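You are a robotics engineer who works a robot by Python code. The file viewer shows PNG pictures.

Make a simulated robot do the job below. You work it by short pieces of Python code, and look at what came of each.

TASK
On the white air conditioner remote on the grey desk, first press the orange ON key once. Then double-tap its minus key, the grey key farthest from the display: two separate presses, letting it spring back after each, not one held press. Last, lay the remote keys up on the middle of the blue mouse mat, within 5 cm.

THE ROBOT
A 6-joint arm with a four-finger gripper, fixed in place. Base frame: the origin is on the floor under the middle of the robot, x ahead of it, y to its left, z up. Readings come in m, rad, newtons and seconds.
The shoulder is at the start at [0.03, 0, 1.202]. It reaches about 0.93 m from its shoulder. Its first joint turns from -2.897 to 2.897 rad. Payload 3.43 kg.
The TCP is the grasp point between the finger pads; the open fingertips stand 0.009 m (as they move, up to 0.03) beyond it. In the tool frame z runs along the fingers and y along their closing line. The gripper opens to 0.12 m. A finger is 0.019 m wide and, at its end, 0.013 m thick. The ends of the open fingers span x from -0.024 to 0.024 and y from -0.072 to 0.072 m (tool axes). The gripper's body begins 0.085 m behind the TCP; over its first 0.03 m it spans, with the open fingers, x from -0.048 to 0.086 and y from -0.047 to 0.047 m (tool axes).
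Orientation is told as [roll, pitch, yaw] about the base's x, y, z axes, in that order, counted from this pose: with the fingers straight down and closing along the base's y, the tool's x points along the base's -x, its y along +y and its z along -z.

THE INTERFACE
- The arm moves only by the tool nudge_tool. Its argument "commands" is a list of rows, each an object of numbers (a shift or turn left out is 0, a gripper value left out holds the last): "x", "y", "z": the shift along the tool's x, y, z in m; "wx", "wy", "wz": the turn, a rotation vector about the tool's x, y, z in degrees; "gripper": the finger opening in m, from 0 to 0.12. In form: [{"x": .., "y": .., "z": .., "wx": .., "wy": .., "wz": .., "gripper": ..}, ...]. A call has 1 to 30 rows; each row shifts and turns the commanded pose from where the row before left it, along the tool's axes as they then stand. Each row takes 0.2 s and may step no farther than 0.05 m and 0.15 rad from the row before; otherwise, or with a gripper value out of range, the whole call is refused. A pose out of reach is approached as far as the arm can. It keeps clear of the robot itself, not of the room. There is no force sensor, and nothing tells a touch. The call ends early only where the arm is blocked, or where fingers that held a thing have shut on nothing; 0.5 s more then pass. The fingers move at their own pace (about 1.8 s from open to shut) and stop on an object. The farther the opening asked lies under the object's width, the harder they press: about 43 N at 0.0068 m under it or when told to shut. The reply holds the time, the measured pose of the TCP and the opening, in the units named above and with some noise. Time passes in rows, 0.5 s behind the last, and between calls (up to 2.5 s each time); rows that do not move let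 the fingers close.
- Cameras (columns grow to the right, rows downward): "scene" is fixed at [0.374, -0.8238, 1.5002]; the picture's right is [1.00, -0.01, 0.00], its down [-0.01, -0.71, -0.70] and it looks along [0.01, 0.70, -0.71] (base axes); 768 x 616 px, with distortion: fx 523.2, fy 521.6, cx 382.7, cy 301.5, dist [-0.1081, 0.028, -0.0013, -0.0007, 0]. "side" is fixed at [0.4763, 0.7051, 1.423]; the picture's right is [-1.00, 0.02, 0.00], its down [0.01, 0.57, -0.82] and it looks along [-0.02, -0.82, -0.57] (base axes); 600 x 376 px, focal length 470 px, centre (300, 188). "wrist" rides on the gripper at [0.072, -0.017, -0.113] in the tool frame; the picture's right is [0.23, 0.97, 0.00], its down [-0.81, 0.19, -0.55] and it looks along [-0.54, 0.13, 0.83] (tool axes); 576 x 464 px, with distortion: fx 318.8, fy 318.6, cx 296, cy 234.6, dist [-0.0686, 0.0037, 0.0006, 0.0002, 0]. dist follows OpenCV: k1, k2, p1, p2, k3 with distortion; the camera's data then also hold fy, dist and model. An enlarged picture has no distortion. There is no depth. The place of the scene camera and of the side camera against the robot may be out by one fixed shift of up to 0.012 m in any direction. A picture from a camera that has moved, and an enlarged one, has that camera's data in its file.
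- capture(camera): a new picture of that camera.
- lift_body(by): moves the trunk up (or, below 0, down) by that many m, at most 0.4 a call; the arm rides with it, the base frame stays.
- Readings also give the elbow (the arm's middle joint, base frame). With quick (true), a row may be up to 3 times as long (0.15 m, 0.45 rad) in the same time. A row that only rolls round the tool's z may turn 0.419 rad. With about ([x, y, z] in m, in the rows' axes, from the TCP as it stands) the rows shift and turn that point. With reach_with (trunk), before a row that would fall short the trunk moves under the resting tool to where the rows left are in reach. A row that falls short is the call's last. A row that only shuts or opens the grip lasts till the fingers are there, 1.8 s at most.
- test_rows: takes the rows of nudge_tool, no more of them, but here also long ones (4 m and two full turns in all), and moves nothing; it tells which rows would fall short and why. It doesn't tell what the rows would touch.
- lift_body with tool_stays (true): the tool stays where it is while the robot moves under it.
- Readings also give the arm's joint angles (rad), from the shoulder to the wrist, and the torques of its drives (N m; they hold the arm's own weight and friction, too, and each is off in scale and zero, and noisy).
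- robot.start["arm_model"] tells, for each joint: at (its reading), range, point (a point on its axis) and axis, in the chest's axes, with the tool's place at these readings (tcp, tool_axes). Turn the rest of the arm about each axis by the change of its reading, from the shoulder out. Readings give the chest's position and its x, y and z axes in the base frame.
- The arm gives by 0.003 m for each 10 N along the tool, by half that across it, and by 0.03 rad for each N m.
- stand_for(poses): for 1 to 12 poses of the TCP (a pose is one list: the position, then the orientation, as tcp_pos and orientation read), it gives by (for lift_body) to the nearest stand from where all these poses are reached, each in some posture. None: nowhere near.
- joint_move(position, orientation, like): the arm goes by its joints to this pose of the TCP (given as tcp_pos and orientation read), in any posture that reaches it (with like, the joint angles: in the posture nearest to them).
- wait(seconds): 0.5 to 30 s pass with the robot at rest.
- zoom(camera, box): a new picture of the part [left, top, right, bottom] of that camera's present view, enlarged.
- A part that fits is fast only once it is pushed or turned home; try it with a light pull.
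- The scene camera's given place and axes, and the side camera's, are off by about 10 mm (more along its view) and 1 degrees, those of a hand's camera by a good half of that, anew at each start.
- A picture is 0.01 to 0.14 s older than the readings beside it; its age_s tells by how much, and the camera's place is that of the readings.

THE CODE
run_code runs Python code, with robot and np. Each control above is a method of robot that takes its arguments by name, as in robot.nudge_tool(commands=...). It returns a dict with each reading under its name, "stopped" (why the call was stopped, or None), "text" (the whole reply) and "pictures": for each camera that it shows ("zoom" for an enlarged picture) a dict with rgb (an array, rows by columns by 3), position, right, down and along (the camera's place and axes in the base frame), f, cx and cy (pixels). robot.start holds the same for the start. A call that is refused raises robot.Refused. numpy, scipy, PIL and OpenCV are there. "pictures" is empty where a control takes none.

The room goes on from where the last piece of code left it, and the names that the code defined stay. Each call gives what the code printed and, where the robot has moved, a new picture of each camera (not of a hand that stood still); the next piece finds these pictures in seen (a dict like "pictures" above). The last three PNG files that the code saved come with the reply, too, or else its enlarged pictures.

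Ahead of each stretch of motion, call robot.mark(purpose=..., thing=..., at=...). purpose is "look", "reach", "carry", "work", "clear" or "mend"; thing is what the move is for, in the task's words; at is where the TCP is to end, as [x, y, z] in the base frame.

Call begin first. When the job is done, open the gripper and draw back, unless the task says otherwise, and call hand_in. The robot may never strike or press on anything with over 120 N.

Request:
begin()

```text
The code runs in /workdir/runs/start0.
t: 0.0
tcp_pos: [0.3459, 0.3925, 1.0343]
orientation: [0.0, -0.001, -0.001]
opening: 0.1197
joint angles: [-0.892, 0.613, 0.0, 1.681, 0.0, 0.848, 0.89]
joint torques: [1.28, -20.5, 0.0, -7.91, -0.25, -0.31, 0.29]
elbow: [0.179, 0.1811, 1.4708]
trunk travel left (down, up): [-0.113, 0.327]
chest position: [-0.0009, 0.0001, 1.2028]
chest axes: [[1.0, 0.0, 0.0], [0.0, 1.0, 0.0], [0.0, 0.0, 1.0]]
at 0 s; pictures: scene, wrist, side
```

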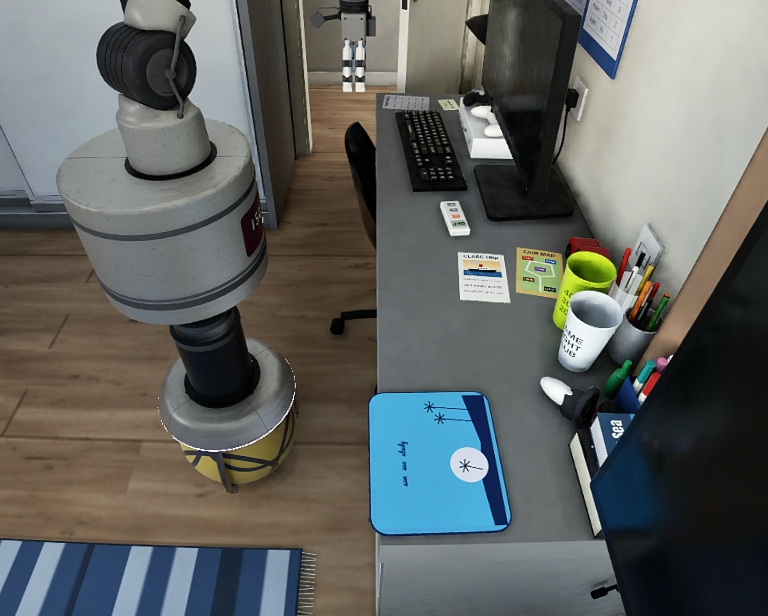

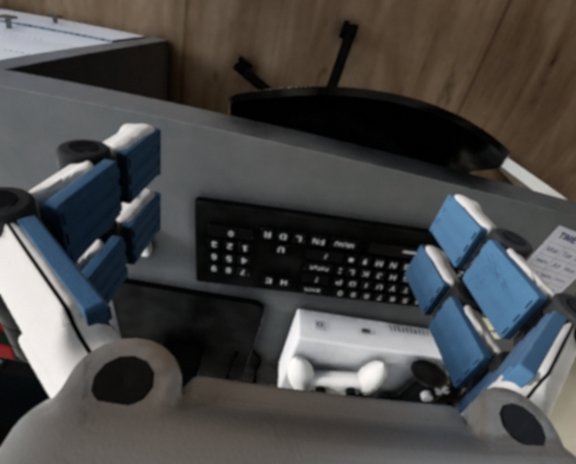

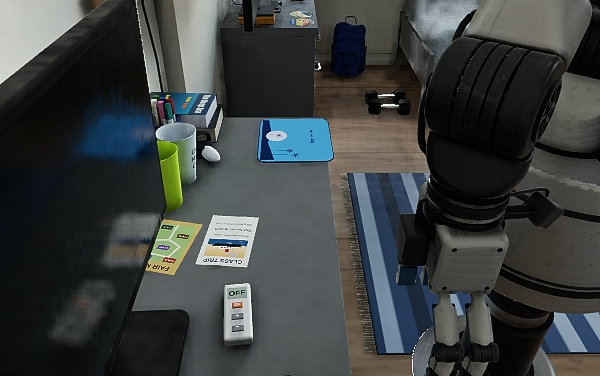

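```python
import pprint
s=robot.start
for k,v in s.items():
    if k not in('pictures',): print(k, v)
for k,p in s['pictures'].items():
    print(k,{a:(b if a!='rgb' else b.shape) for a,b in p.items()})
z1=robot.zoom(camera='side',box=[195,270,285,360])
z2=robot.zoom(camera='scene',box=[415,180,495,260])
z3=robot.zoom(camera='scene',box=[300,0,400,100])
print(z1['text'])
print({a:(b if a!='rgb' else b.shape) for a,b in z1['pictures']['zoom'].items()})
```

```text
stopped None
text t: 0.0
tcp_pos: [0.3459, 0.3925, 1.0343]
orientation: [0.0, -0.001, -0.001]
opening: 0.1197
joint angles: [-0.892, 0.613, 0.0, 1.681, 0.0, 0.848, 0.89]
joint torques: [1.28, -20.5, 0.0, -7.91, -0.25, -0.31, 0.29]
elbow: [0.179, 0.1811, 1.4708]
trunk travel left (down, up): [-0.113, 0.327]
chest position: [-0.0009, 0.0001, 1.2028]
chest axes: [[1.0, 0.0, 0.0], [0.0, 1.0, 0.0], [0.0, 0.0, 1.0]]
t 0.0
tcp_pos [0.3459, 0.3925, 1.0343]
orientation [0.0, -0.001, -0.001]
opening 0.1197
joint angles [-0.892, 0.613, 0.0, 1.681, 0.0, 0.848, 0.89]
joint torques [1.28, -20.5, 0.0, -7.91, -0.25, -0.31, 0.29]
elbow [0.179, 0.1811, 1.4708]
trunk travel left (down, up) [-0.113, 0.327]
chest position [-0.0009, 0.0001, 1.2028]
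chest axes [[1.0, 0.0, 0.0], [0.0, 1.0, 0.0], [0.0, 0.0, 1.0]]
arm_model {'at': [-0.89099, 0.61348, 0.0, 1.68058, 0.0, 0.84753, 0.89099], 'range': [[-2.86234, 2.86234], [-1.46608, 2.05949], [0.0, 0.0], [0.03491, 2.56563], [-2.86234, 2.86234], [-2.00713, 2.00713], [-3.00197, 3.00197]], 'point': [[0.03, 0.0, -0.1638], [0.03, 0.0, 0.0], [0.0684, 0.0475, 0.0867], [0.177, 0.1818, 0.2678], [0.2416, 0.2618, 0.2264], [0.3462, 0.3912, 0.0796], [0.3462, 0.3912, 0.0096]], 'axis': [[0.0, 0.0, -1.0], [-0.7777, 0.6286, 0.0], [0.0, 0.0, 0.0], [-0.7777, 0.6286, 0.0], [0.4713, 0.583, -0.6618], [-0.7777, 0.6286, 0.0], [0.0, 0.0, -1.0]], 'slides': [False, False, False, False, False, False, False], 'tcp': [0.3462, 0.3912, -0.1684], 'tool_axes': [[-1.0, -0.0001, 0.0], [-0.0001, 1.0, 0.0], [0.0, 0.0, -1.0]]}
scene {'position': array([ 0.374 , -0.8238,  1.5002]), 'right': array([ 0.9999, -0.0131,  0.    ]), 'down': array([-0.0093, -0.7114, -0.7027]), 'along': array([ 0.0092,  0.7026, -0.7115]), 'f': 523.2, 'cx': 382.7, 'cy': 301.5, 'fy': 521.6, 'dist': array([-0.1081,  0.028 , -0.0013, -0.0007,  0.    ]), 'model': 'radial', 'age_s': 0.032, 'rgb': (616, 768, 3)}
wrist {'position': array([0.2734, 0.3731, 1.1465]), 'right': array([-0.2304,  0.9731,  0.0014]), 'down': array([0.8109, 0.1912, 0.5531]), 'along': array([ 0.5379,  0.1285, -0.8332]), 'f': 318.8, 'cx': 296.0, 'cy': 234.6, 'fy': 318.6, 'dist': array([-0.0686,  0.0037,  0.0006,  0.0002,  0.    ]), 'model': 'radial', 'age_s': 0.025, 'rgb': (464, 576, 3)}
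side {'position': array([0.4763, 0.7051, 1.423 ]), 'right': array([-0.9997,  0.0224,  0.    ]), 'down': array([ 0.0128,  0.5707, -0.8211]), 'along': array([-0.0184, -0.8209, -0.5708]), 'f': 470.3, 'cx': 300.0, 'cy': 188.0, 'age_s': 0.039, 'rgb': (376, 600, 3)}
4.18 times; it has an f, cx and cy of its own
{'position': array([0.4763, 0.7051, 1.423 ]), 'right': array([-0.9997,  0.0224,  0.    ]), 'down': array([ 0.0128,  0.5707, -0.8211]), 'along': array([-0.0184, -0.8209, -0.5708]), 'f': 1964.9, 'cx': 550.7, 'cy': -342.6, 'age_s': 0.039, 'rgb': (376, 600, 3)}
at 0 s; pictures: 002_zoom.png, 003_zoom.png, 004_zoom.png
```

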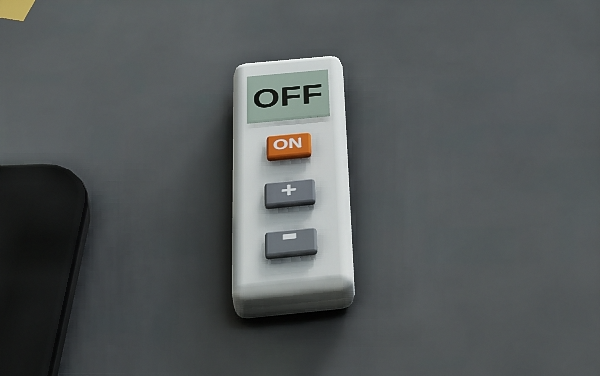

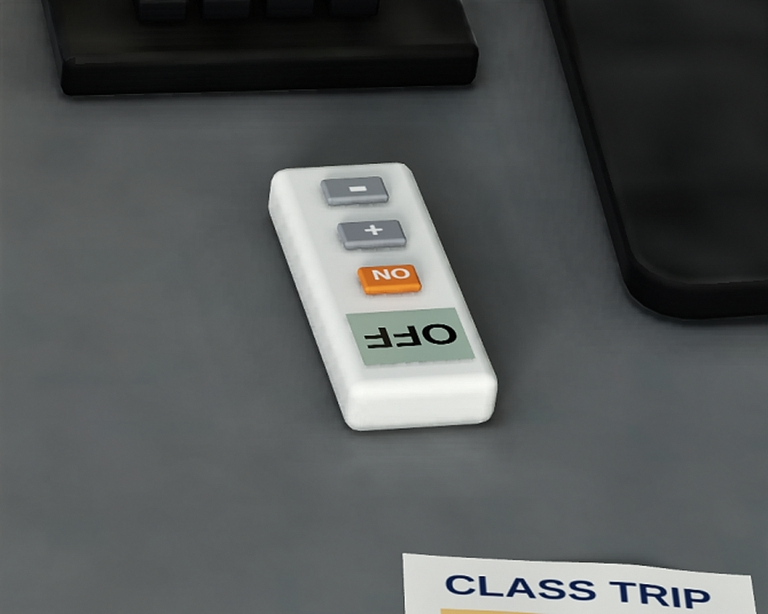

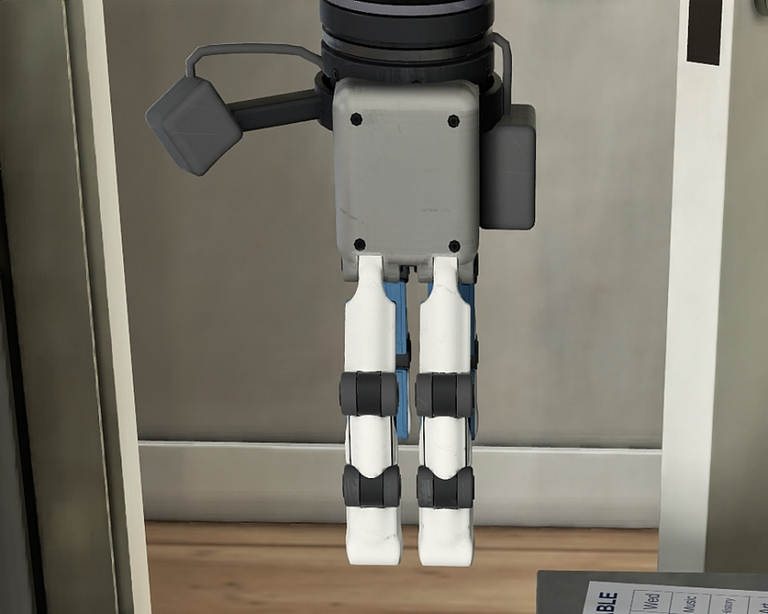

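```python
import cv2
from PIL import Image
from scipy.spatial.transform import Rotation as Rot
def ray(p,u,v):
    f=p['f'];fy=p.get('fy',f)
    if p.get('dist') is not None:
        K=np.array([[f,0,p['cx']],[0,fy,p['cy']],[0,0,1.]])
        x,y=cv2.undistortPoints(np.array([[[u,v]]],float),K,np.array(p['dist'],float))[0,0]
    else: x,y=(u-p['cx'])/f,(v-p['cy'])/fy
    d=x*np.array(p['right'])+y*np.array(p['down'])+np.array(p['along'])
    return np.array(p['position'],float),d/np.linalg.norm(d)
def tri(*rs):
    A=np.zeros((3,3));b=np.zeros(3)
    for o,d in rs:
        M=np.eye(3)-np.outer(d,d);A+=M;b+=M@o
    X=np.linalg.solve(A,b)
    return X,[round(float(np.linalg.norm(np.cross(X-o,d))),4) for o,d in rs]
def onz(r,z):
    o,d=r;return o+d*(z-o[2])/d[2]
def proj(p,X):
    X=np.atleast_2d(X)-np.array(p['position'])
    c=np.stack([X@np.array(p[k]) for k in('right','down','along')],1)
    f=p['f'];fy=p.get('fy',f)
    K=np.array([[f,0,p['cx']],[0,fy,p['cy']],[0,0,1.]])
    d=np.array(p['dist'],float) if p.get('dist') is not None else np.zeros(5)
    return cv2.projectPoints(c,np.zeros(3),np.zeros(3),K,d)[0][:,0]
np.set_printoptions(precision=4,suppress=True)
S=z1['pictures']['zoom'];C=z2['pictures']['zoom']
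pairs={'on':((288,143),(390,274)),'plus':((289,190),(373,230)),'minus':((290,237),(357,188)),
'd_tl':((247,76),(474,358)),'d_tr':((328,70),(365,366)),'d_bl':((247,124),(455,308)),'d_br':((330,116),(346,314))}
for k,(a,b) in pairs.items(): print(k,*tri(ray(S,*a),ray(C,*b)))
S0=s['pictures']['side'];C0=s['pictures']['scene'];W0=s['pictures']['wrist']
for k,(a,b) in {'paper1':((196,264),(503,252)),'paper2':((247,267),(458,252)),'paper3':((259,217),(459,300)),'paper4':((213,215),(510,302)),'matc':((276,136),(469,464))}.items(): print(k,*tri(ray(S0,*a),ray(C0,*b)))
z4=robot.zoom(camera='side',box=[240,100,350,175])
z5=robot.zoom(camera='scene',box=[350,380,530,545])
z6=robot.zoom(camera='side',box=[380,210,580,376])
```

```text
on [0.5636 0.1511 0.7931] [0.009, 0.009]
plus [0.5611 0.1749 0.7923] [0.0091, 0.0091]
minus [0.5588 0.1978 0.7918] [0.0091, 0.0091]
d_tl [0.5844 0.1121 0.7913] [0.0093, 0.0093]
d_tr [0.5509 0.1085 0.7909] [0.0083, 0.0083]
d_bl [0.582  0.1381 0.7903] [0.0091, 0.0091]
d_br [0.5482 0.1343 0.7906] [0.0084, 0.0084]
paper1 [0.654  0.0375 0.7796] [0.0092, 0.0092]
paper2 [0.5562 0.0419 0.7751] [0.0082, 0.0082]
paper3 [ 0.5402 -0.1087  0.7792] [0.0081, 0.0081]
paper4 [ 0.6407 -0.1151  0.7802] [0.0092, 0.0092]
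matc [ 0.5119 -0.4617  0.7892] [0.0056, 0.0056]
at 0 s; pictures: 005_zoom.png, 006_zoom.png, 007_zoom.png
```

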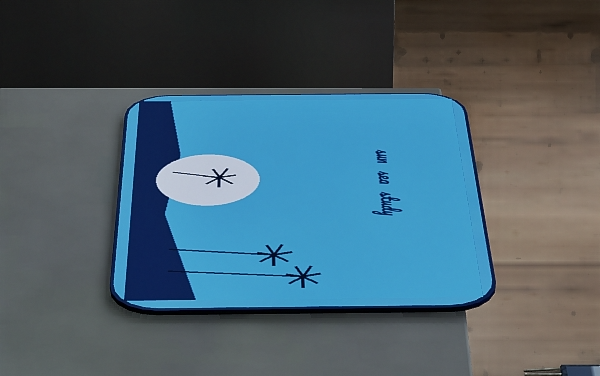

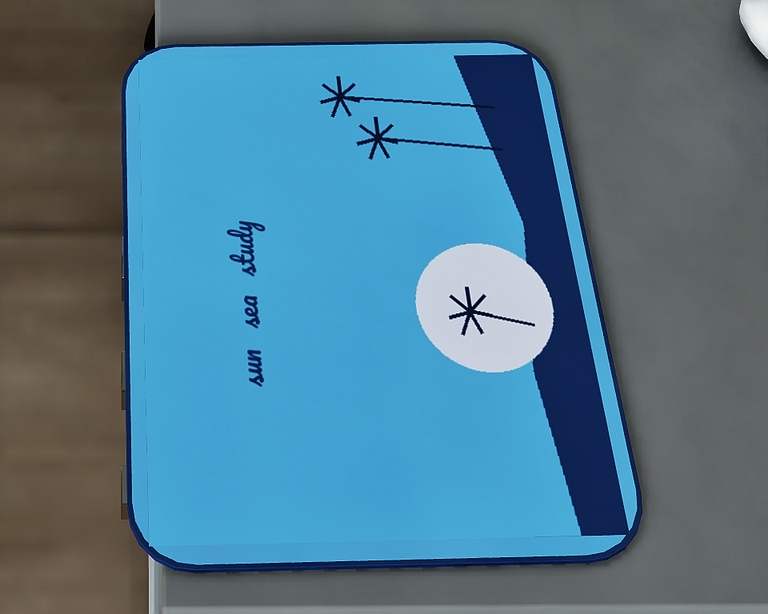

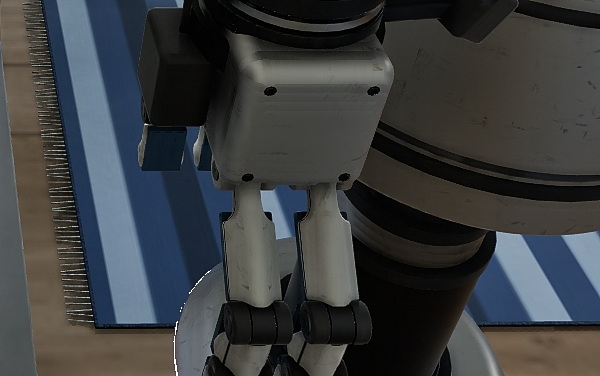

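```python
S4=z4['pictures']['zoom'];C5=z5['pictures']['zoom']
for k,(a,b) in {'star1':((219,177.5),(470,311)),'star2':((274,255),(377.5,138)),'star3':((303,276.5),(340,96.5))}.items(): print(k,*tri(ray(S4,*a),ray(C5,*b)))
for k,(a,b) in {'mon_bot':((165,207),(531,200)),'mon_top':((135,0),(570,5))}.items(): print(k,*tri(ray(S0,*a),ray(C0,*b)))
for uv in [(120,46),(545,39),(654,560),(130,572)]: print(onz(ray(C5,*uv),0.78))
for uv in [(128,95),(462,92),(502,308),(107,311)]: print(onz(ray(S4,*uv),0.78))
z7=robot.zoom(camera='wrist',box=[100,170,330,355])
z8=robot.zoom(camera='scene',box=[380,90,590,240])
z9=robot.zoom(camera='wrist',box=[40,100,200,280])
```

```text
star1 [ 0.505  -0.4643  0.7898] [0.0046, 0.0046]
star2 [ 0.4746 -0.3813  0.788 ] [0.0045, 0.0045]
star3 [ 0.4596 -0.3594  0.7877] [0.0045, 0.0045]
mon_bot [0.69   0.0372 0.9165] [0.0109, 0.0109]
mon_top [0.6786 0.0501 1.2721] [0.0008, 0.0008]
[ 0.3555 -0.3255  0.78  ]
[ 0.5543 -0.3242  0.78  ]
[ 0.559  -0.5608  0.78  ]
[ 0.361  -0.5626  0.78  ]
[ 0.5667 -0.5896  0.78  ]
[ 0.3642 -0.5891  0.78  ]
[ 0.3609 -0.3389  0.78  ]
[ 0.5661 -0.3405  0.78  ]
at 0 s; pictures: 008_zoom.png, 009_zoom.png, 010_zoom.png
```

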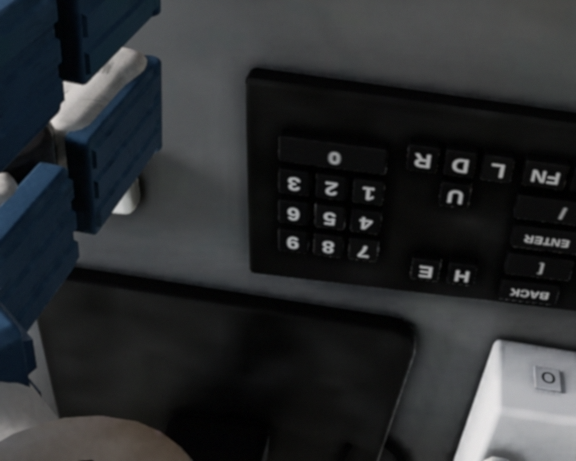

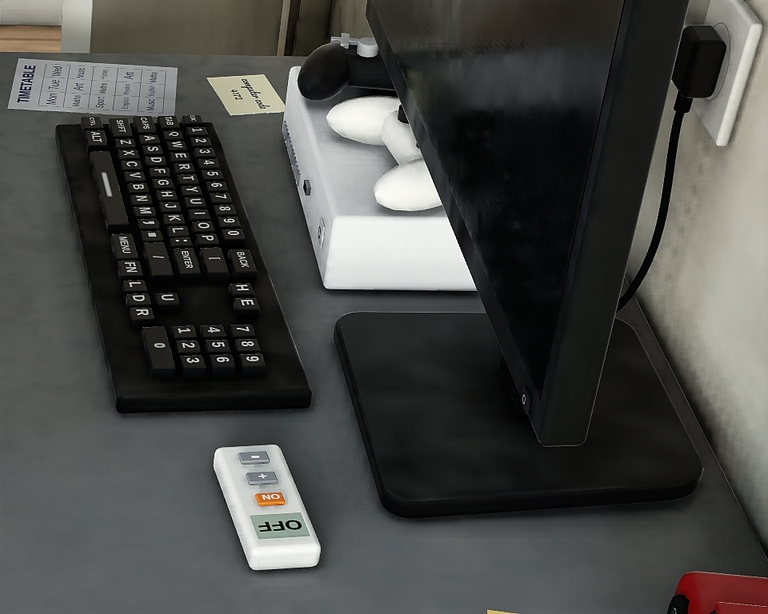

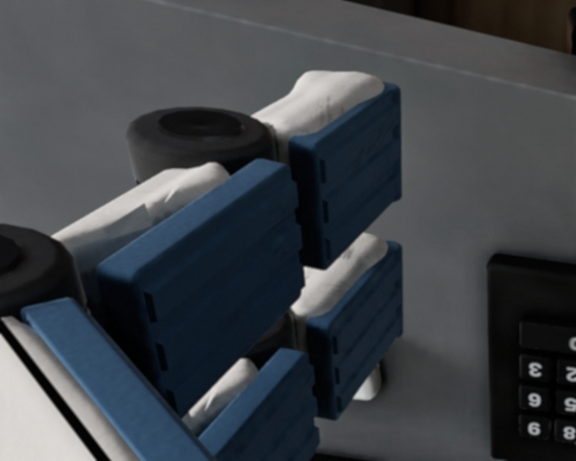

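```python
for r in [ray(C0,531,200),ray(C0,484,90),ray(S0,165,207),ray(S0,108,376)]: print(onz(r,0.915))
R0=np.diag([-1.,1,-1])
def Rof(o): return Rot.from_euler('xyz',o).as_matrix()@R0
def oof(R): return Rot.from_matrix(R@R0.T).as_euler('xyz')
def Rtool(yaw,lean):
    return Rot.from_euler('z',yaw,degrees=True).as_matrix()@Rot.from_euler('y',-lean,degrees=True).as_matrix()@R0
cmd={'p':np.array([0.3460,0.3916,1.0342]),'R':R0.copy()}
def rows_of(poses,p=None,R=None):
    p=cmd['p'].copy() if p is None else p;R=cmd['R'].copy() if R is None else R;out=[]
    for q,Q,g in poses:
        d=R.T@(q-p);w=Rot.from_matrix(R.T@Q).as_rotvec(degrees=True)
        r=dict(x=d[0],y=d[1],z=d[2],wx=w[0],wy=w[1],wz=w[2]);r={k:round(float(v),6) for k,v in r.items()}
        if g is not None:r['gripper']=float(g)
        out.append(r);p,R=np.array(q),Q
    return out
def ease(n): 
    t=np.arange(1,n+1)/n;return (1-np.cos(np.pi*t))/2
def seg(p0,Ra,p1,Rb,n,g=None,ctrl=None):
    w=Rot.from_matrix(Ra.T@Rb).as_rotvec();p0=np.array(p0);p1=np.array(p1)
    c=(p0+p1)/2 if ctrl is None else np.array(ctrl)
    return [((1-t)**2*p0+2*t*(1-t)*c+t*t*p1,Ra@Rot.from_rotvec(w*t).as_matrix(),g) for t in ease(n)]
log=[]
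def go(poses,**kw):
    r=robot.nudge_tool(commands=rows_of(poses),**kw)
    cmd['p']=np.array(poses[-1][0]);cmd['R']=poses[-1][1]
    log.append((cmd['p'].copy(),cmd['R'].copy(),r))
    print(r['text']);print('stopped',r['stopped'],'cmd',cmd['p'],oof(cmd['R']))
    return r
Rp=Rtool(96,25);print(Rp,oof(Rp))
tip=np.array([0.022,0,0.025])
key=np.array([0.562,0.151,0.793])
P1=key+[ -0.0,-0.015,0.10]-Rp@tip
print(P1)
path1=seg(cmd['p'],cmd['R'],P1,Rp,20,g=0.0,ctrl=[0.46,0.19,1.02])
rows=rows_of(path1)
print(max(np.linalg.norm([r['wx'],r['wy'],r['wz']]) for r in rows),max(np.linalg.norm([r['x'],r['y'],r['z']]) for r in rows))
print(robot.test_rows(commands=rows_of(path1+[(key-Rp@tip,Rp,None)]))['text'])
for i in range(3):
    c=robot.capture(camera='wrist');print(c['text'],c['pictures']['wrist']['position'],c['pictures']['wrist']['along'])
```

```text
[0.6784 0.0328 0.915 ]
[0.6673 0.5592 0.915 ]
[0.7026 0.0286 0.915 ]
[0.6994 0.365  0.915 ]
[[ 0.0947 -0.9945 -0.0442]
 [-0.9013 -0.1045  0.4203]
 [-0.4226  0.     -0.9063]] [ 0.     -0.4363  1.6755]
[0.561  0.1453 0.925 ]
7.69836442669831 0.028102751982679565
every row is in reach
taken [0.2734 0.3731 1.1465] [ 0.5379  0.1285 -0.8332]
taken [0.2734 0.3731 1.1465] [ 0.5379  0.1285 -0.8332]
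taken [0.2734 0.3731 1.1465] [ 0.5379  0.1285 -0.8332]
at 0 s; pictures: scene, wrist, side
```

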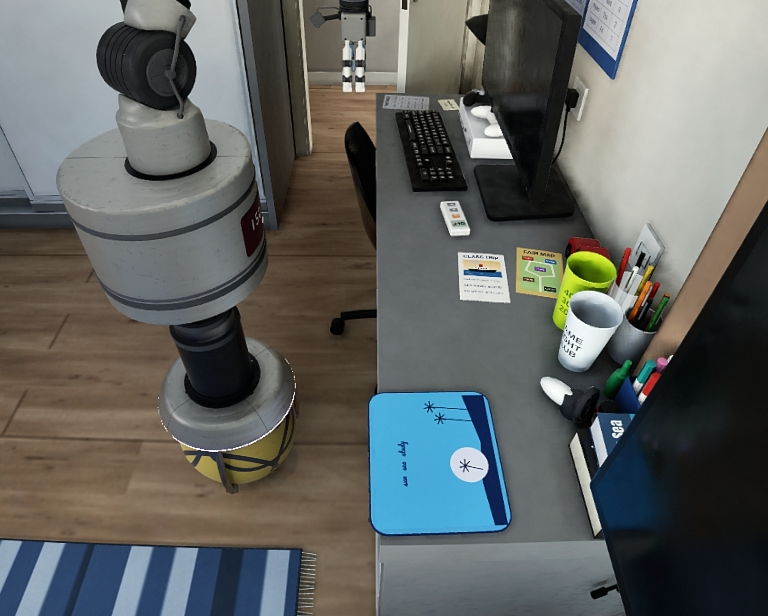

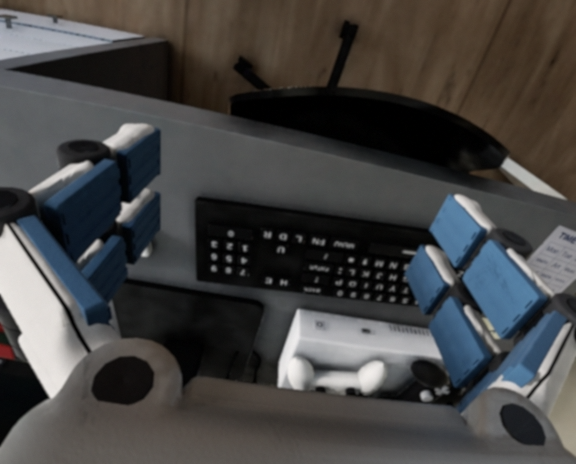

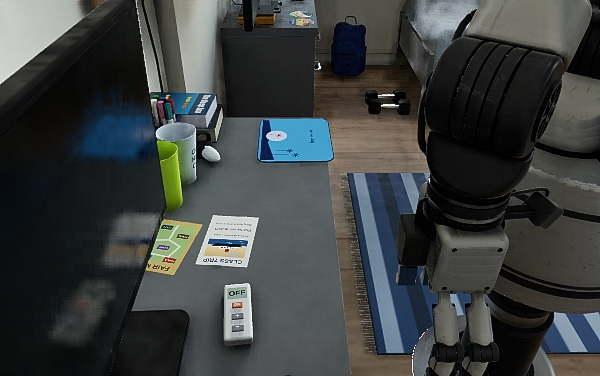

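```python
P1=key+[0.003,-0.03,0.09]-Rp@tip
robot.mark(purpose='reach',thing='orange ON key of the remote',at=P1.tolist())
r1=go(seg(cmd['p'],cmd['R'],P1,Rp,20,g=0.0,ctrl=[0.48,0.15,1.02]))
A1w=robot.zoom(camera='wrist',box=[170,0,480,250])['pictures']['zoom']
print(proj(C0,P1),proj(S0,P1))
A1c=robot.zoom(camera='scene',box=[400,130,530,240])['pictures']['zoom']
A1s=robot.zoom(camera='side',box=[140,220,320,355])['pictures']['zoom']
```

```text
t: 4.5
tcp_pos: [0.5637, 0.1288, 0.9137]
orientation: [0.004, -0.437, 1.674]
opening: 0.0
joint angles: [-0.047, 0.974, 0.0, 1.491, 0.62, 0.81, -2.094]
joint torques: [1.8, -24.34, -0.93, -6.01, 0.29, 0.16, 0.29]
elbow: [0.3396, 0.0142, 1.3694]
joints allow a turn about the tool's z of: [5.061, -0.873]
trunk travel left (down, up): [-0.113, 0.327]
chest position: [-0.0008, 0.0001, 1.2028]
chest axes: [[1.0, 0.0, -0.0001], [0.0, 1.0, 0.0], [0.0001, 0.0, 1.0]]
stopped None cmd [0.564  0.1303 0.915 ] [-0.     -0.4363  1.6755]
[[467.2292 173.5497]] [[237.7838 243.834 ]]
at 4 s; pictures: scene, wrist, side, 017_zoom.png, 018_zoom.png, 019_zoom.png
```

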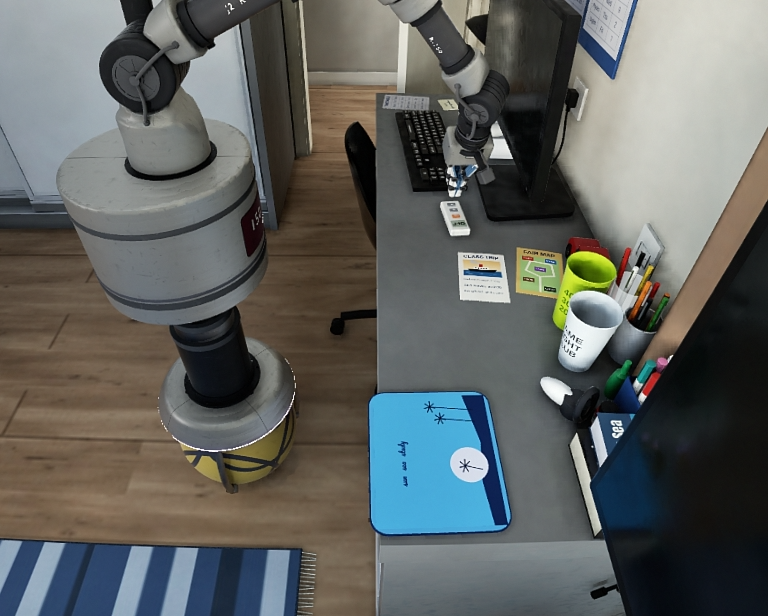

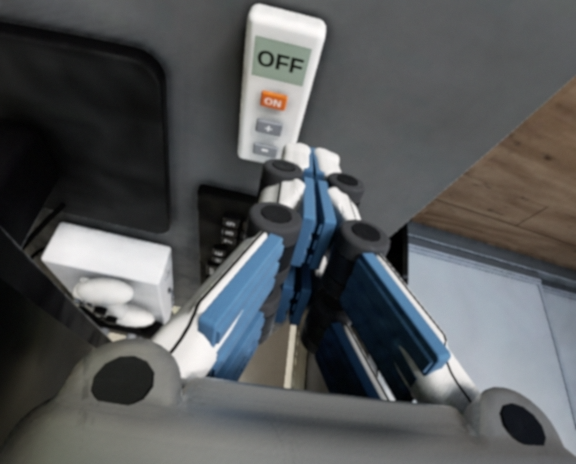

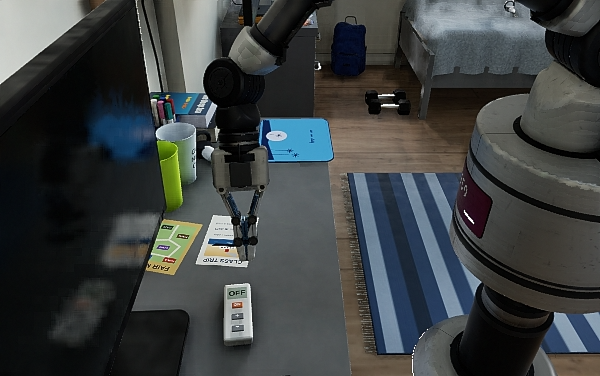

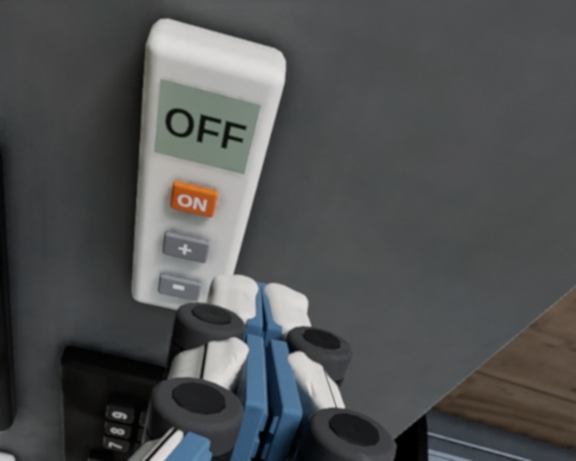

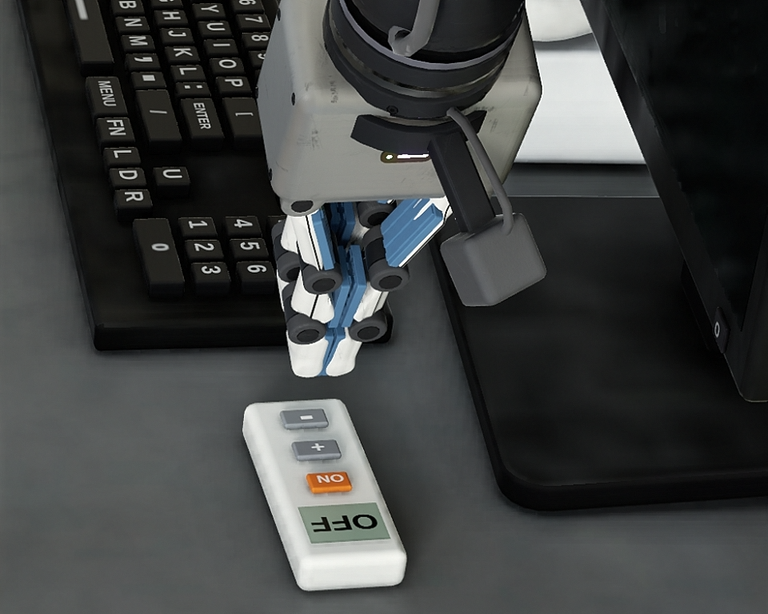

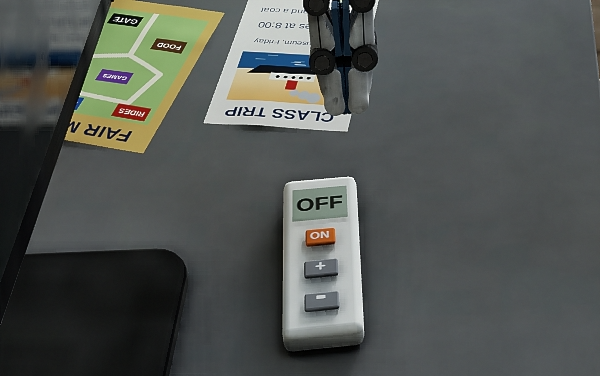

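```python
W1=seen['wrist'];C1=seen['scene'];S1=seen['side']
B1w=robot.zoom(camera='wrist',box=[230,125,400,262])['pictures']['zoom']
B1c=robot.zoom(camera='scene',box=[430,155,490,203])['pictures']['zoom']
B1s=robot.zoom(camera='side',box=[190,180,300,268])['pictures']['zoom']
```

```text
at 4 s; pictures: 021_zoom.png, 022_zoom.png, 023_zoom.png
```

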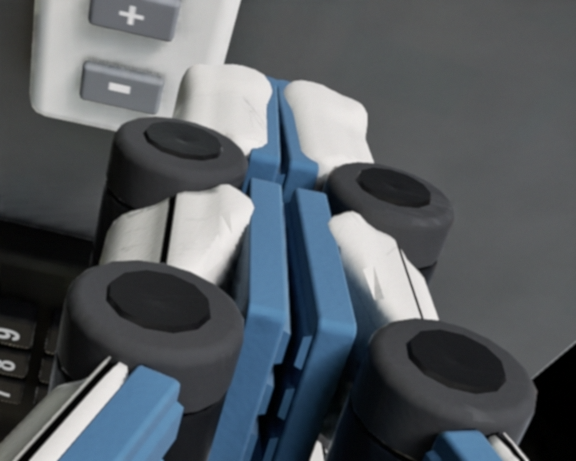

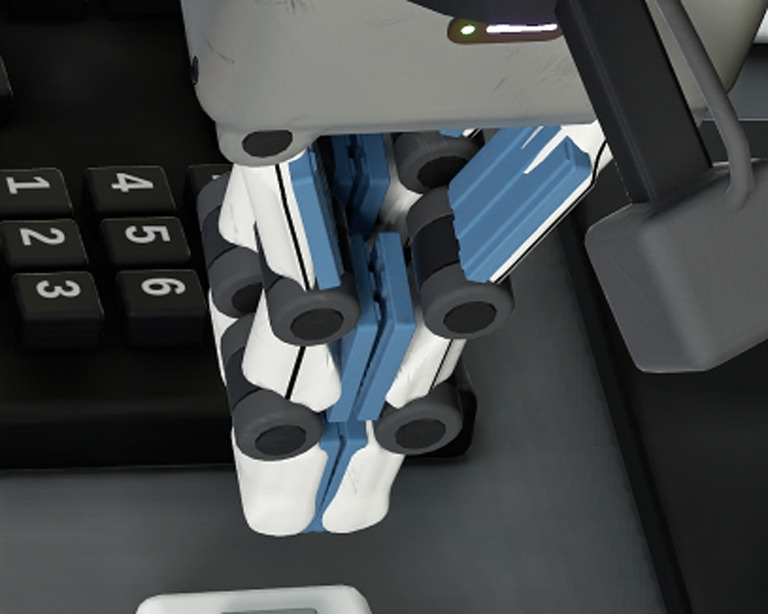

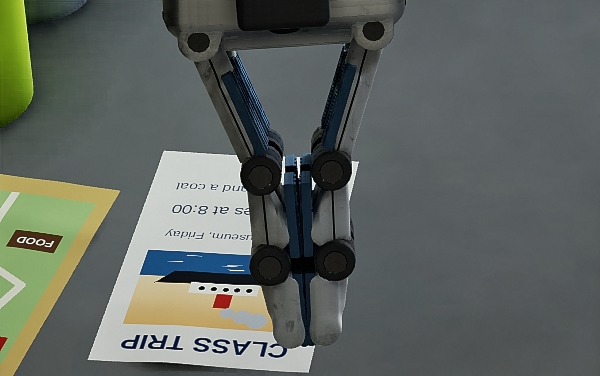

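```python
D1w=robot.zoom(camera='wrist',box=[30,170,270,340])['pictures']['zoom']
E1w=robot.zoom(camera='wrist',box=[200,25,370,165])['pictures']['zoom']
D1c=robot.zoom(camera='scene',box=[405,150,470,200])['pictures']['zoom']
```

```text
at 4 s; pictures: 024_zoom.png, 025_zoom.png, 026_zoom.png
```

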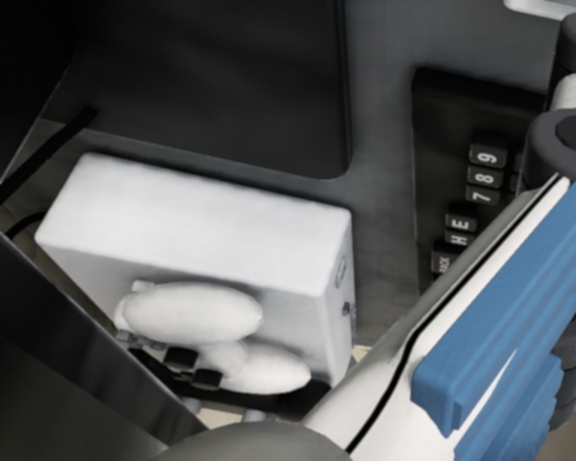

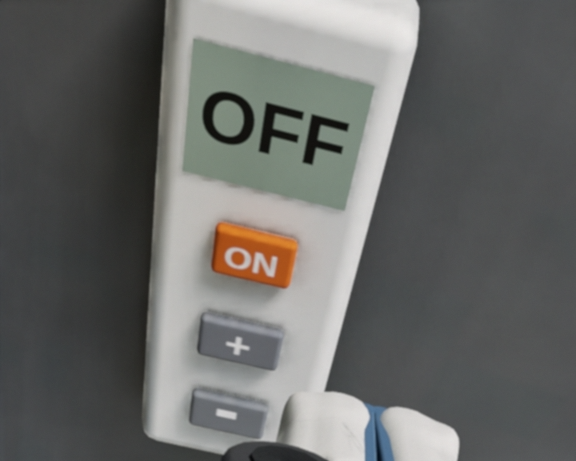

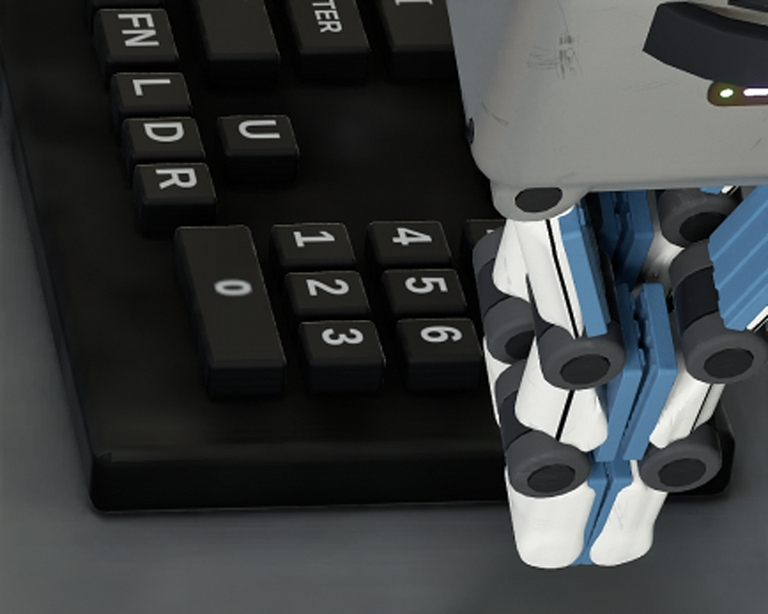

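```python
from scipy.optimize import least_squares
Z3=z3['pictures']['zoom'];Z7=z7['pictures']['zoom'];Z8=z8['pictures']['zoom']
poses={0:dict(pm=np.array(s['tcp_pos']),Rm=Rof(s['orientation']),pc=np.array([0.3460,0.3916,1.0342]),Rc=R0),
       1:dict(pm=np.array(r1['tcp_pos']),Rm=Rof(r1['orientation']),pc=P1.copy(),Rc=Rp)}
def camR(p): return np.stack([p['right'],p['down'],p['along']],1)
for i,W in((0,W0),(1,W1)):
    q=poses[i];print(q['Rm'].T@(W['position']-q['pm']),(q['Rm'].T@camR(W)).ravel())
    print(q['Rc'].T@(W['position']-q['pc']),(q['Rc'].T@camR(W)).ravel())
def orth(M): u,_,v=np.linalg.svd(M);return u@v
hp=np.mean([poses[i]['Rm'].T@(W['position']-poses[i]['pm']) for i,W in((0,W0),(1,W1))],0)
hR=orth(sum(poses[i]['Rm'].T@camR(W) for i,W in((0,W0),(1,W1))))
obs=[]
def add(cam,i,pic,d,sig=1.5):
    for n,uv in d.items():
        o,r=ray(pic,*uv);c=camR(pic).T@r
        obs.append((cam,i,n,c[:2]/c[2],sig/pic['f'],(o,r)))
add('s',0,S,{k:v[0] for k,v in pairs.items()},1);add('c',0,C,{k:v[1] for k,v in pairs.items()})
add('w',1,E1w,dict(on=(251,262),plus=(237,346),minus=(226,414),d_tl=(194,38),d_tr=(375,85),d_bl=(183,171),d_br=(345,210)))
add('s',0,S4,dict(star1=(219,177.5),star2=(274,255),star3=(303,276.5)),1);add('c',0,C5,dict(star1=(470,311),star2=(377.5,138),star3=(340,96.5)),1)
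add('w',0,Z7,dict(k0=(334,158),k1=(369,193),k2=(331,188),k3=(294,184),k4=(367,223),k5=(329,219),k6=(293,214),k7=(365,251),k8=(328,247),k9=(292,243),kR=(423,160),kD=(460,166),kL=(498,171),kU=(455,198),kE=(425,271),kH=(461,276),con=(497,341)))
add('c',1,D1c,dict(k0=(232,288),k1=(314,238),k2=(328,287),k3=(342,337),k4=(411,236),k5=(426,284),k6=(441,334),kR=(176,178),kD=(163,132),kL=(151,87),kU=(258,130)),2)
add('c',0,Z8,dict(k7=(244,329),k8=(248,343.5),k9=(253,358.5),kE=(246,302),kH=(242,289),con=(331,217)))
add('w',1,D1w,dict(k9=(487,158),k8=(484,178),k7=(482,197),kE=(460,223),kH=(458,239),con=(324,296)))
add('w',1,B1w,{'T kd + -':(183,140),'T kd + +':(393,186),'T km + -':(159,299),'T km + +':(456,360),'T tip + 0':(278,80)},3)
add('w',1,W1,{'T kb + -':(123,379),'T kb + +':(523,425)},2)
add('c',1,B1c,{'T kd + -':(420,433),'T kd + +':(275,439),'T km + -':(470,317),'T km + +':(316,323),'T tip + 0':(314,531),'T kb + +':(267,143)},2.5)
add('s',1,B1s,{'T kd - -':(268,267),'T kd - +':(335,263),'T km - -':(259,177),'T km - +':(333,172),'T tip - 0':(308,346),'T kb - +':(373,30),'T kb - -':(198,42)},1.5)
add('c',0,Z3,{'F a':(374,565),'F b':(447,565)},4)
fixed={'F a':np.array([0.0145,-0.069,0.009]),'F b':np.array([-0.0145,-0.069,0.009])}
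tp0={'kd':[0.025,0.011,-0.005],'km':[0.025,0.011,-0.035],'kb':[0.025,0.028,-0.08],'tip':[0.023,0,0.02]}
def BA(verbose=True):
    wn=sorted({o[2] for o in obs if o[2][:2] not in('T ','F ')})
    X0=[tri(*[o[5] for o in obs if o[2]==n])[0] for n in wn]
    tn=list(tp0);pi=sorted(poses)
    x0=np.concatenate([np.zeros(18+6*len(pi)),np.ravel(X0),np.ravel([tp0[t] for t in tn])])
    def un(x):
        cams={}
        for j,(k,p) in enumerate((('c',C0),('s',S0))):
            cams[k]=(p['position']+x[6*j:6*j+3],Rot.from_rotvec(x[6*j+3:6*j+6]).as_matrix()@orth(camR(p)))
        cams['w']=(hp+x[12:15],Rot.from_rotvec(x[15:18]).as_matrix()@hR)
        T={}
        for j,i in enumerate(pi):
            q=poses[i];d=x[18+6*j:24+6*j]
            T[i]=((q['pm']+q['pc'])/2+d[:3],Rot.from_rotvec(d[3:]).as_matrix()@orth(q['Rm']+q['Rc']))
        a=18+6*len(pi)
        X=dict(zip(wn,x[a:a+3*len(wn)].reshape(-1,3)));TP=dict(zip(tn,x[a+3*len(wn):].reshape(-1,3)))
        return cams,T,X,TP
    sg={'+':1,'-':-1,'0':0}
    def res(x):
        cams,T,X,TP=un(x);r=[]
        for cam,i,n,m,sig,_ in obs:
            p,R=T[i]
            if n[:2]=='T ':
                _,a,b,c=n.split();P=p+R@(TP[a]*[sg[b],sg[c],1])
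            elif n[:2]=='F ':P=p+R@fixed[n]
            else:P=X[n]
            o,Q=cams[cam]
            if cam=='w':o,Q=p+R@o,R@Q
            c=Q.T@(P-o);r+=list((c[:2]/c[2]-m)/sig)
        pr=[.01]*3+[.015]*3;pr=pr*2+[.005]*3+[.009]*3+([.0007]*3+[.003]*3)*len(pi)
        r+=list(x[:len(pr)]/pr);r.append(TP['tip'][1]/.001)
        for grp in(['d_tl','d_tr','d_bl','d_br'],['on','plus','minus'],['star1','star2','star3']):
            z=np.array([X[g][2] for g in grp]);r+=list((z-z.mean())/.0003)
        return np.array(r)
    f=least_squares(res,x0,loss='soft_l1',x_scale=0.01)
    cams,T,X,TP=un(f.x);sd=np.sqrt(np.diag(np.linalg.inv(f.jac.T@f.jac)))
    if verbose:
        print('cost',f.cost,len(f.fun),len(x0));print(f.x[:18+6*len(pi)].reshape(-1,6))
        a=18+6*len(pi)
        for j,n in enumerate(wn):
            if n[0]!='k':print(n,X[n],sd[a+3*j:a+3*j+3])
        print(TP,sd[-3:])
        for j,o in enumerate(obs):
            if np.abs(f.fun[2*j:2*j+2]).max()>2:print(o[:3],f.fun[2*j:2*j+2])
    return cams,T,X,TP
cams,T,X,TP=BA()
```

```text
[ 0.0724 -0.0195 -0.1123] [ 0.2314 -0.8113 -0.5369  0.9729  0.192   0.129  -0.0016 -0.5523  0.8337]
[ 0.0726 -0.0185 -0.1123] [ 0.2304 -0.8109 -0.5379  0.9731  0.1912  0.1285 -0.0014 -0.5531  0.8332]
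[ 0.0707 -0.0171 -0.114 ] [ 0.2324 -0.8117 -0.5359  0.9726  0.193   0.1292 -0.0015 -0.5513  0.8343]
[ 0.0727 -0.0169 -0.1134] [ 0.2311 -0.8115 -0.5366  0.9729  0.1901  0.1313 -0.0046 -0.5525  0.8335]
cost 54.214325998029665 219 123
[[ 0.0073 -0.012   0.004   0.0121 -0.019  -0.0042]
 [ 0.0105 -0.0023 -0.0008  0.007   0.0046  0.0079]
 [-0.0028  0.0008 -0.0007  0.0005 -0.0109  0.0034]
 [ 0.0001 -0.0001  0.0001 -0.0001 -0.0018 -0.0001]
 [-0.0001  0.0002 -0.0001 -0.0011  0.001  -0.0005]]
con [0.66   0.4673 0.8403] [0.0017 0.0021 0.0028]
d_bl [0.6012 0.1496 0.797 ] [0.0009 0.0023 0.0031]
d_br [0.5674 0.1456 0.797 ] [0.0009 0.0023 0.0031]
d_tl [0.6041 0.1235 0.7971] [0.0009 0.0022 0.0032]
d_tr [0.5703 0.1197 0.7969] [0.0009 0.0022 0.0031]
minus [0.5778 0.209  0.7998] [0.0009 0.0024 0.0031]
on [0.5828 0.1627 0.8   ] [0.0009 0.0023 0.0031]
plus [0.5803 0.1863 0.7998] [0.0009 0.0023 0.0031]
star1 [ 0.5263 -0.4592  0.783 ] [0.0029 0.0047 0.0042]
star2 [ 0.4953 -0.3747  0.7829] [0.0027 0.0043 0.0041]
star3 [ 0.4801 -0.3525  0.7829] [0.0026 0.0042 0.0041]
{'kd': array([ 0.0253,  0.0121, -0.0052]), 'km': array([ 0.0252,  0.0129, -0.0394]), 'kb': array([ 0.0253,  0.0311, -0.0905]), 'tip': array([0.0243, 0.    , 0.0259])} [0.0021 0.001  0.0033]
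('w', 0, 'con') [ 0.1136 43.5893]
at 4 s; pictures: none, as the robot has not moved
```

```python
obs[:]=[o for o in obs if not(o[2]=='con' and o[:2]==('w',0))]
cams,T,X,TP=BA()
tw=T[1][0]+T[1][1]@TP['tip'];print(tw,X['on']-tw)
```

```text
cost 10.911408190052157 217 123
[[ 0.0073 -0.0118  0.0024  0.0132 -0.0202 -0.0035]
 [ 0.0098 -0.0025 -0.0002  0.008   0.0039  0.0087]
 [-0.0033  0.0007 -0.0003  0.0006 -0.0113  0.0025]
 [ 0.     -0.0001  0.     -0.0005 -0.0011  0.0002]
 [-0.0001  0.0001 -0.     -0.0005  0.0008 -0.0007]]
con [0.6607 0.4716 0.8398] [0.0023 0.0098 0.0047]
d_bl [0.6012 0.1502 0.7972] [0.0009 0.0023 0.0031]
d_br [0.5674 0.1462 0.7972] [0.0009 0.0023 0.0031]
d_tl [0.6041 0.1242 0.7973] [0.0009 0.0022 0.0031]
d_tr [0.5703 0.1204 0.7971] [0.0009 0.0022 0.0031]
minus [0.5778 0.2096 0.8   ] [0.0009 0.0023 0.003 ]
on [0.5828 0.1633 0.8002] [0.0009 0.0023 0.003 ]
plus [0.5803 0.1869 0.8001] [0.0009 0.0023 0.003 ]
star1 [ 0.5267 -0.4584  0.7826] [0.0029 0.0047 0.0042]
star2 [ 0.4957 -0.3739  0.7826] [0.0026 0.0043 0.0041]
star3 [ 0.4805 -0.3518  0.7826] [0.0026 0.0042 0.0041]
{'kd': array([ 0.0247,  0.0121, -0.0047]), 'km': array([ 0.0246,  0.0129, -0.039 ]), 'kb': array([ 0.0247,  0.0312, -0.0902]), 'tip': array([0.0236, 0.    , 0.0264])} [0.0021 0.001  0.0033]
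[0.5647 0.1194 0.8804] [ 0.0181  0.0439 -0.0802]
at 4 s; pictures: none, as the robot has not moved
```

```python
con=TP['tip']+[-0.0015,0,0.0017]
P2=X['on']+[0,0,0.012]-Rp@con
robot.mark(purpose='reach',thing='orange ON key of the remote',at=P2.tolist())
r2=go(seg(cmd['p'],cmd['R'],P2,Rp,7,ctrl=P2+[-0.003,-0.008,0.035]))
B2w=robot.zoom(camera='wrist',box=[230,60,400,197])['pictures']['zoom']
B2c=robot.zoom(camera='scene',box=[425,180,500,240])['pictures']['zoom']
B2s=robot.zoom(camera='side',box=[190,250,290,340])['pictures']['zoom']
```

```text
t: 6.2
tcp_pos: [0.5816, 0.1716, 0.8465]
orientation: [0.003, -0.436, 1.676]
opening: 0.0
joint angles: [-0.12, 1.166, 0.0, 1.321, 0.654, 0.764, -2.061]
joint torques: [0.69, -25.69, -0.54, -5.98, 0.29, -0.01, 0.13]
elbow: [0.3643, 0.04, 1.3084]
joints allow a turn about the tool's z of: [5.061, -0.873]
trunk travel left (down, up): [-0.113, 0.327]
chest position: [-0.0009, 0.0002, 1.2028]
chest axes: [[1.0, 0.0, 0.0], [0.0, 1.0, -0.0001], [0.0, 0.0001, 1.0]]
stopped None cmd [0.582  0.1715 0.847 ] [ 0.     -0.4363  1.6755]
at 6 s; pictures: scene, wrist, side, 028_zoom.png, 029_zoom.png, 030_zoom.png
```

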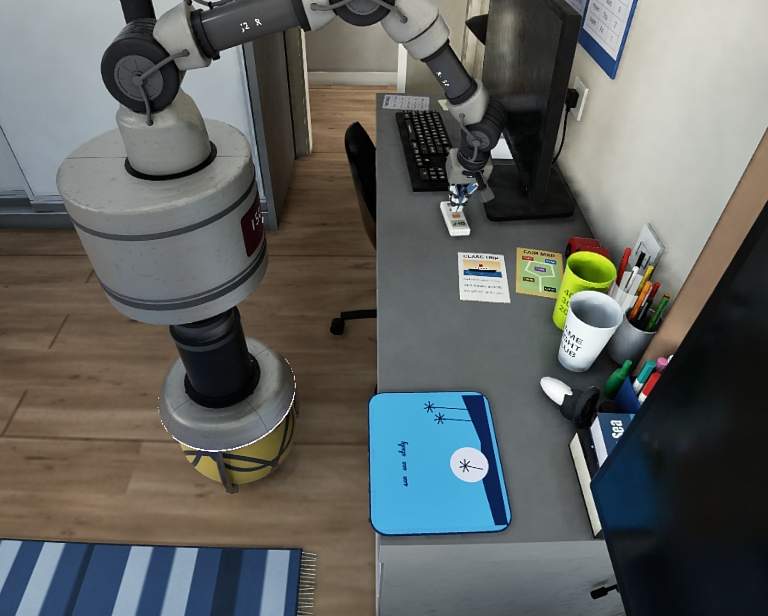

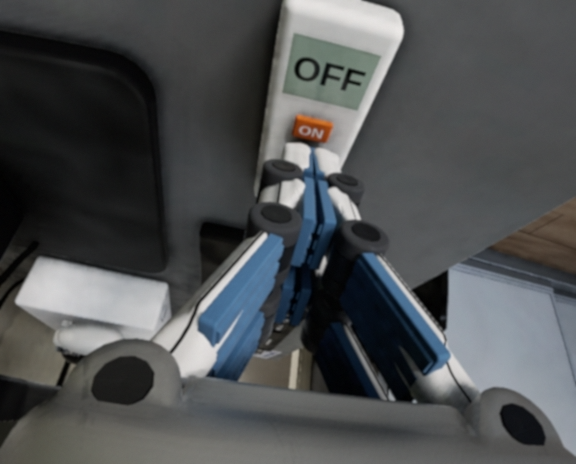

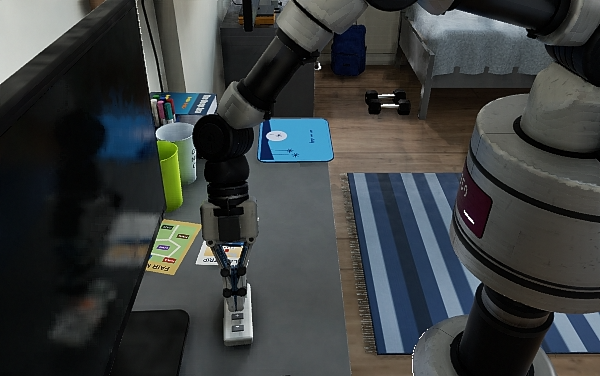

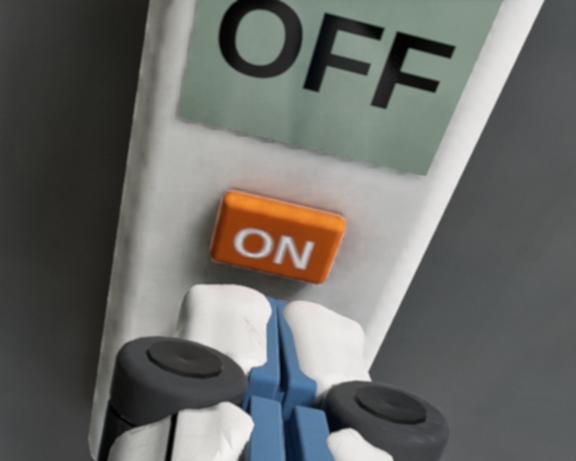

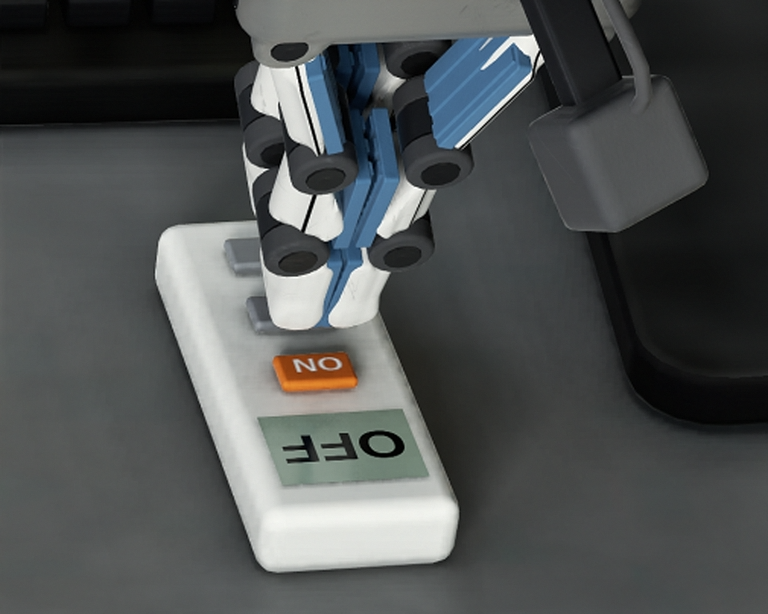

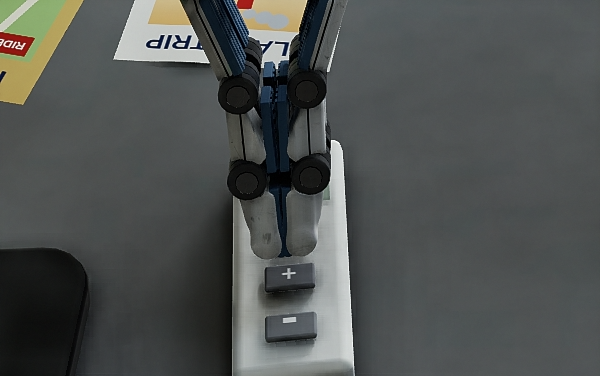

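```python
W2=seen['wrist']
poses[2]=dict(pm=np.array(r2['tcp_pos']),Rm=Rof(r2['orientation']),pc=P2.copy(),Rc=Rp)
add('w',2,B2w,dict(on=(273,249),d_bl=(178,119),d_br=(426,175)),2)
add('w',2,W2,dict(d_tl=(294,34),d_tr=(380.5,56)),1)
add('c',2,B2c,{'T kd + -':(402,256),'T kd + +':(297,261),'T km + -':(440,174),'T km + +':(325,180),'T tip + 0':(322,328),'T kb + +':(289,51)},2)
add('s',2,B2s,{'T kd - -':(246,184),'T kd - +':(311,179),'T km - -':(237,96),'T km - +':(308,91),'T tip - 0':(284,257)},1.5)
cams,T,X,TP=BA()
con=TP['tip']+[-0.0015,0,0.0017]
tw=T[2][0]+T[2][1]@con;print(tw,X['on']-tw)
```

```text
cost 14.198134082405954 255 129
[[ 0.0102 -0.0131  0.0008  0.0149 -0.0209 -0.0009]
 [ 0.0092 -0.0057 -0.0021  0.0068  0.0037  0.0107]
 [-0.0024  0.0008 -0.001   0.0008 -0.0126  0.0022]
 [ 0.0001 -0.0001  0.0001 -0.0005 -0.0014  0.0002]
 [ 0.0002 -0.0001  0.0004 -0.0003  0.0006  0.0003]
 [-0.0004  0.0002 -0.0005 -0.0004 -0.0002 -0.0015]]
con [0.6606 0.4713 0.841 ] [0.0022 0.0098 0.0045]
d_bl [0.6016 0.1489 0.7986] [0.0007 0.0017 0.0028]
d_br [0.5678 0.1447 0.7986] [0.0007 0.0017 0.0028]
d_tl [0.6044 0.1229 0.7987] [0.0007 0.0017 0.0028]
d_tr [0.5708 0.119  0.7984] [0.0007 0.0017 0.0028]
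minus [0.578  0.2081 0.8015] [0.0007 0.0018 0.0027]
on [0.5832 0.1618 0.8016] [0.0007 0.0017 0.0028]
plus [0.5806 0.1854 0.8015] [0.0007 0.0017 0.0027]
star1 [ 0.5287 -0.4592  0.7837] [0.0026 0.0039 0.0039]
star2 [ 0.4976 -0.375   0.7837] [0.0024 0.0036 0.0038]
star3 [ 0.4824 -0.3529  0.7837] [0.0023 0.0035 0.0038]
{'kd': array([ 0.0255,  0.0121, -0.0058]), 'km': array([ 0.0257,  0.0128, -0.0401]), 'kb': array([ 0.0258,  0.031 , -0.091 ]), 'tip': array([0.0248, 0.    , 0.0249])} [0.0014 0.001  0.003 ]
[0.5824 0.1619 0.8124] [ 0.0008 -0.     -0.0108]
at 6 s; pictures: none, as the robot has not moved
```

```python
off=cmd['p']-tw   # commanded TCP minus contact point
Kon=X['on']+off
up=np.array([0,0,1.])
robot.mark(purpose='work',thing='orange ON key of the remote',at=(Kon-0.004*up).tolist())
r3=go([(Kon+h*up,Rp,None) for h in(0.004,-0.004,-0.004,0.004,0.010)])
B3w=robot.zoom(camera='wrist',box=[215,20,425,190])['pictures']['zoom']
B3c=robot.zoom(camera='scene',box=[425,180,500,240])['pictures']['zoom']
B3s=robot.zoom(camera='side',box=[190,250,290,340])['pictures']['zoom']
```

```text
t: 7.6
tcp_pos: [0.5828, 0.1705, 0.845]
orientation: [0.003, -0.436, 1.676]
opening: 0.0
joint angles: [-0.117, 1.168, 0.0, 1.316, 0.653, 0.768, -2.061]
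joint torques: [1.39, -26.53, 0.19, -6.52, 0.31, 0.26, 0.19]
elbow: [0.3666, 0.0423, 1.306]
joints allow a turn about the tool's z of: [5.061, -0.873]
trunk travel left (down, up): [-0.113, 0.327]
chest position: [-0.0009, 0.0001, 1.2028]
chest axes: [[1.0, 0.0, 0.0], [0.0, 1.0, 0.0], [0.0, 0.0, 1.0]]
stopped None cmd [0.5828 0.1714 0.8462] [ 0.     -0.4363  1.6755]
at 8 s; pictures: scene, wrist, side, 033_zoom.png, 034_zoom.png, 035_zoom.png
```

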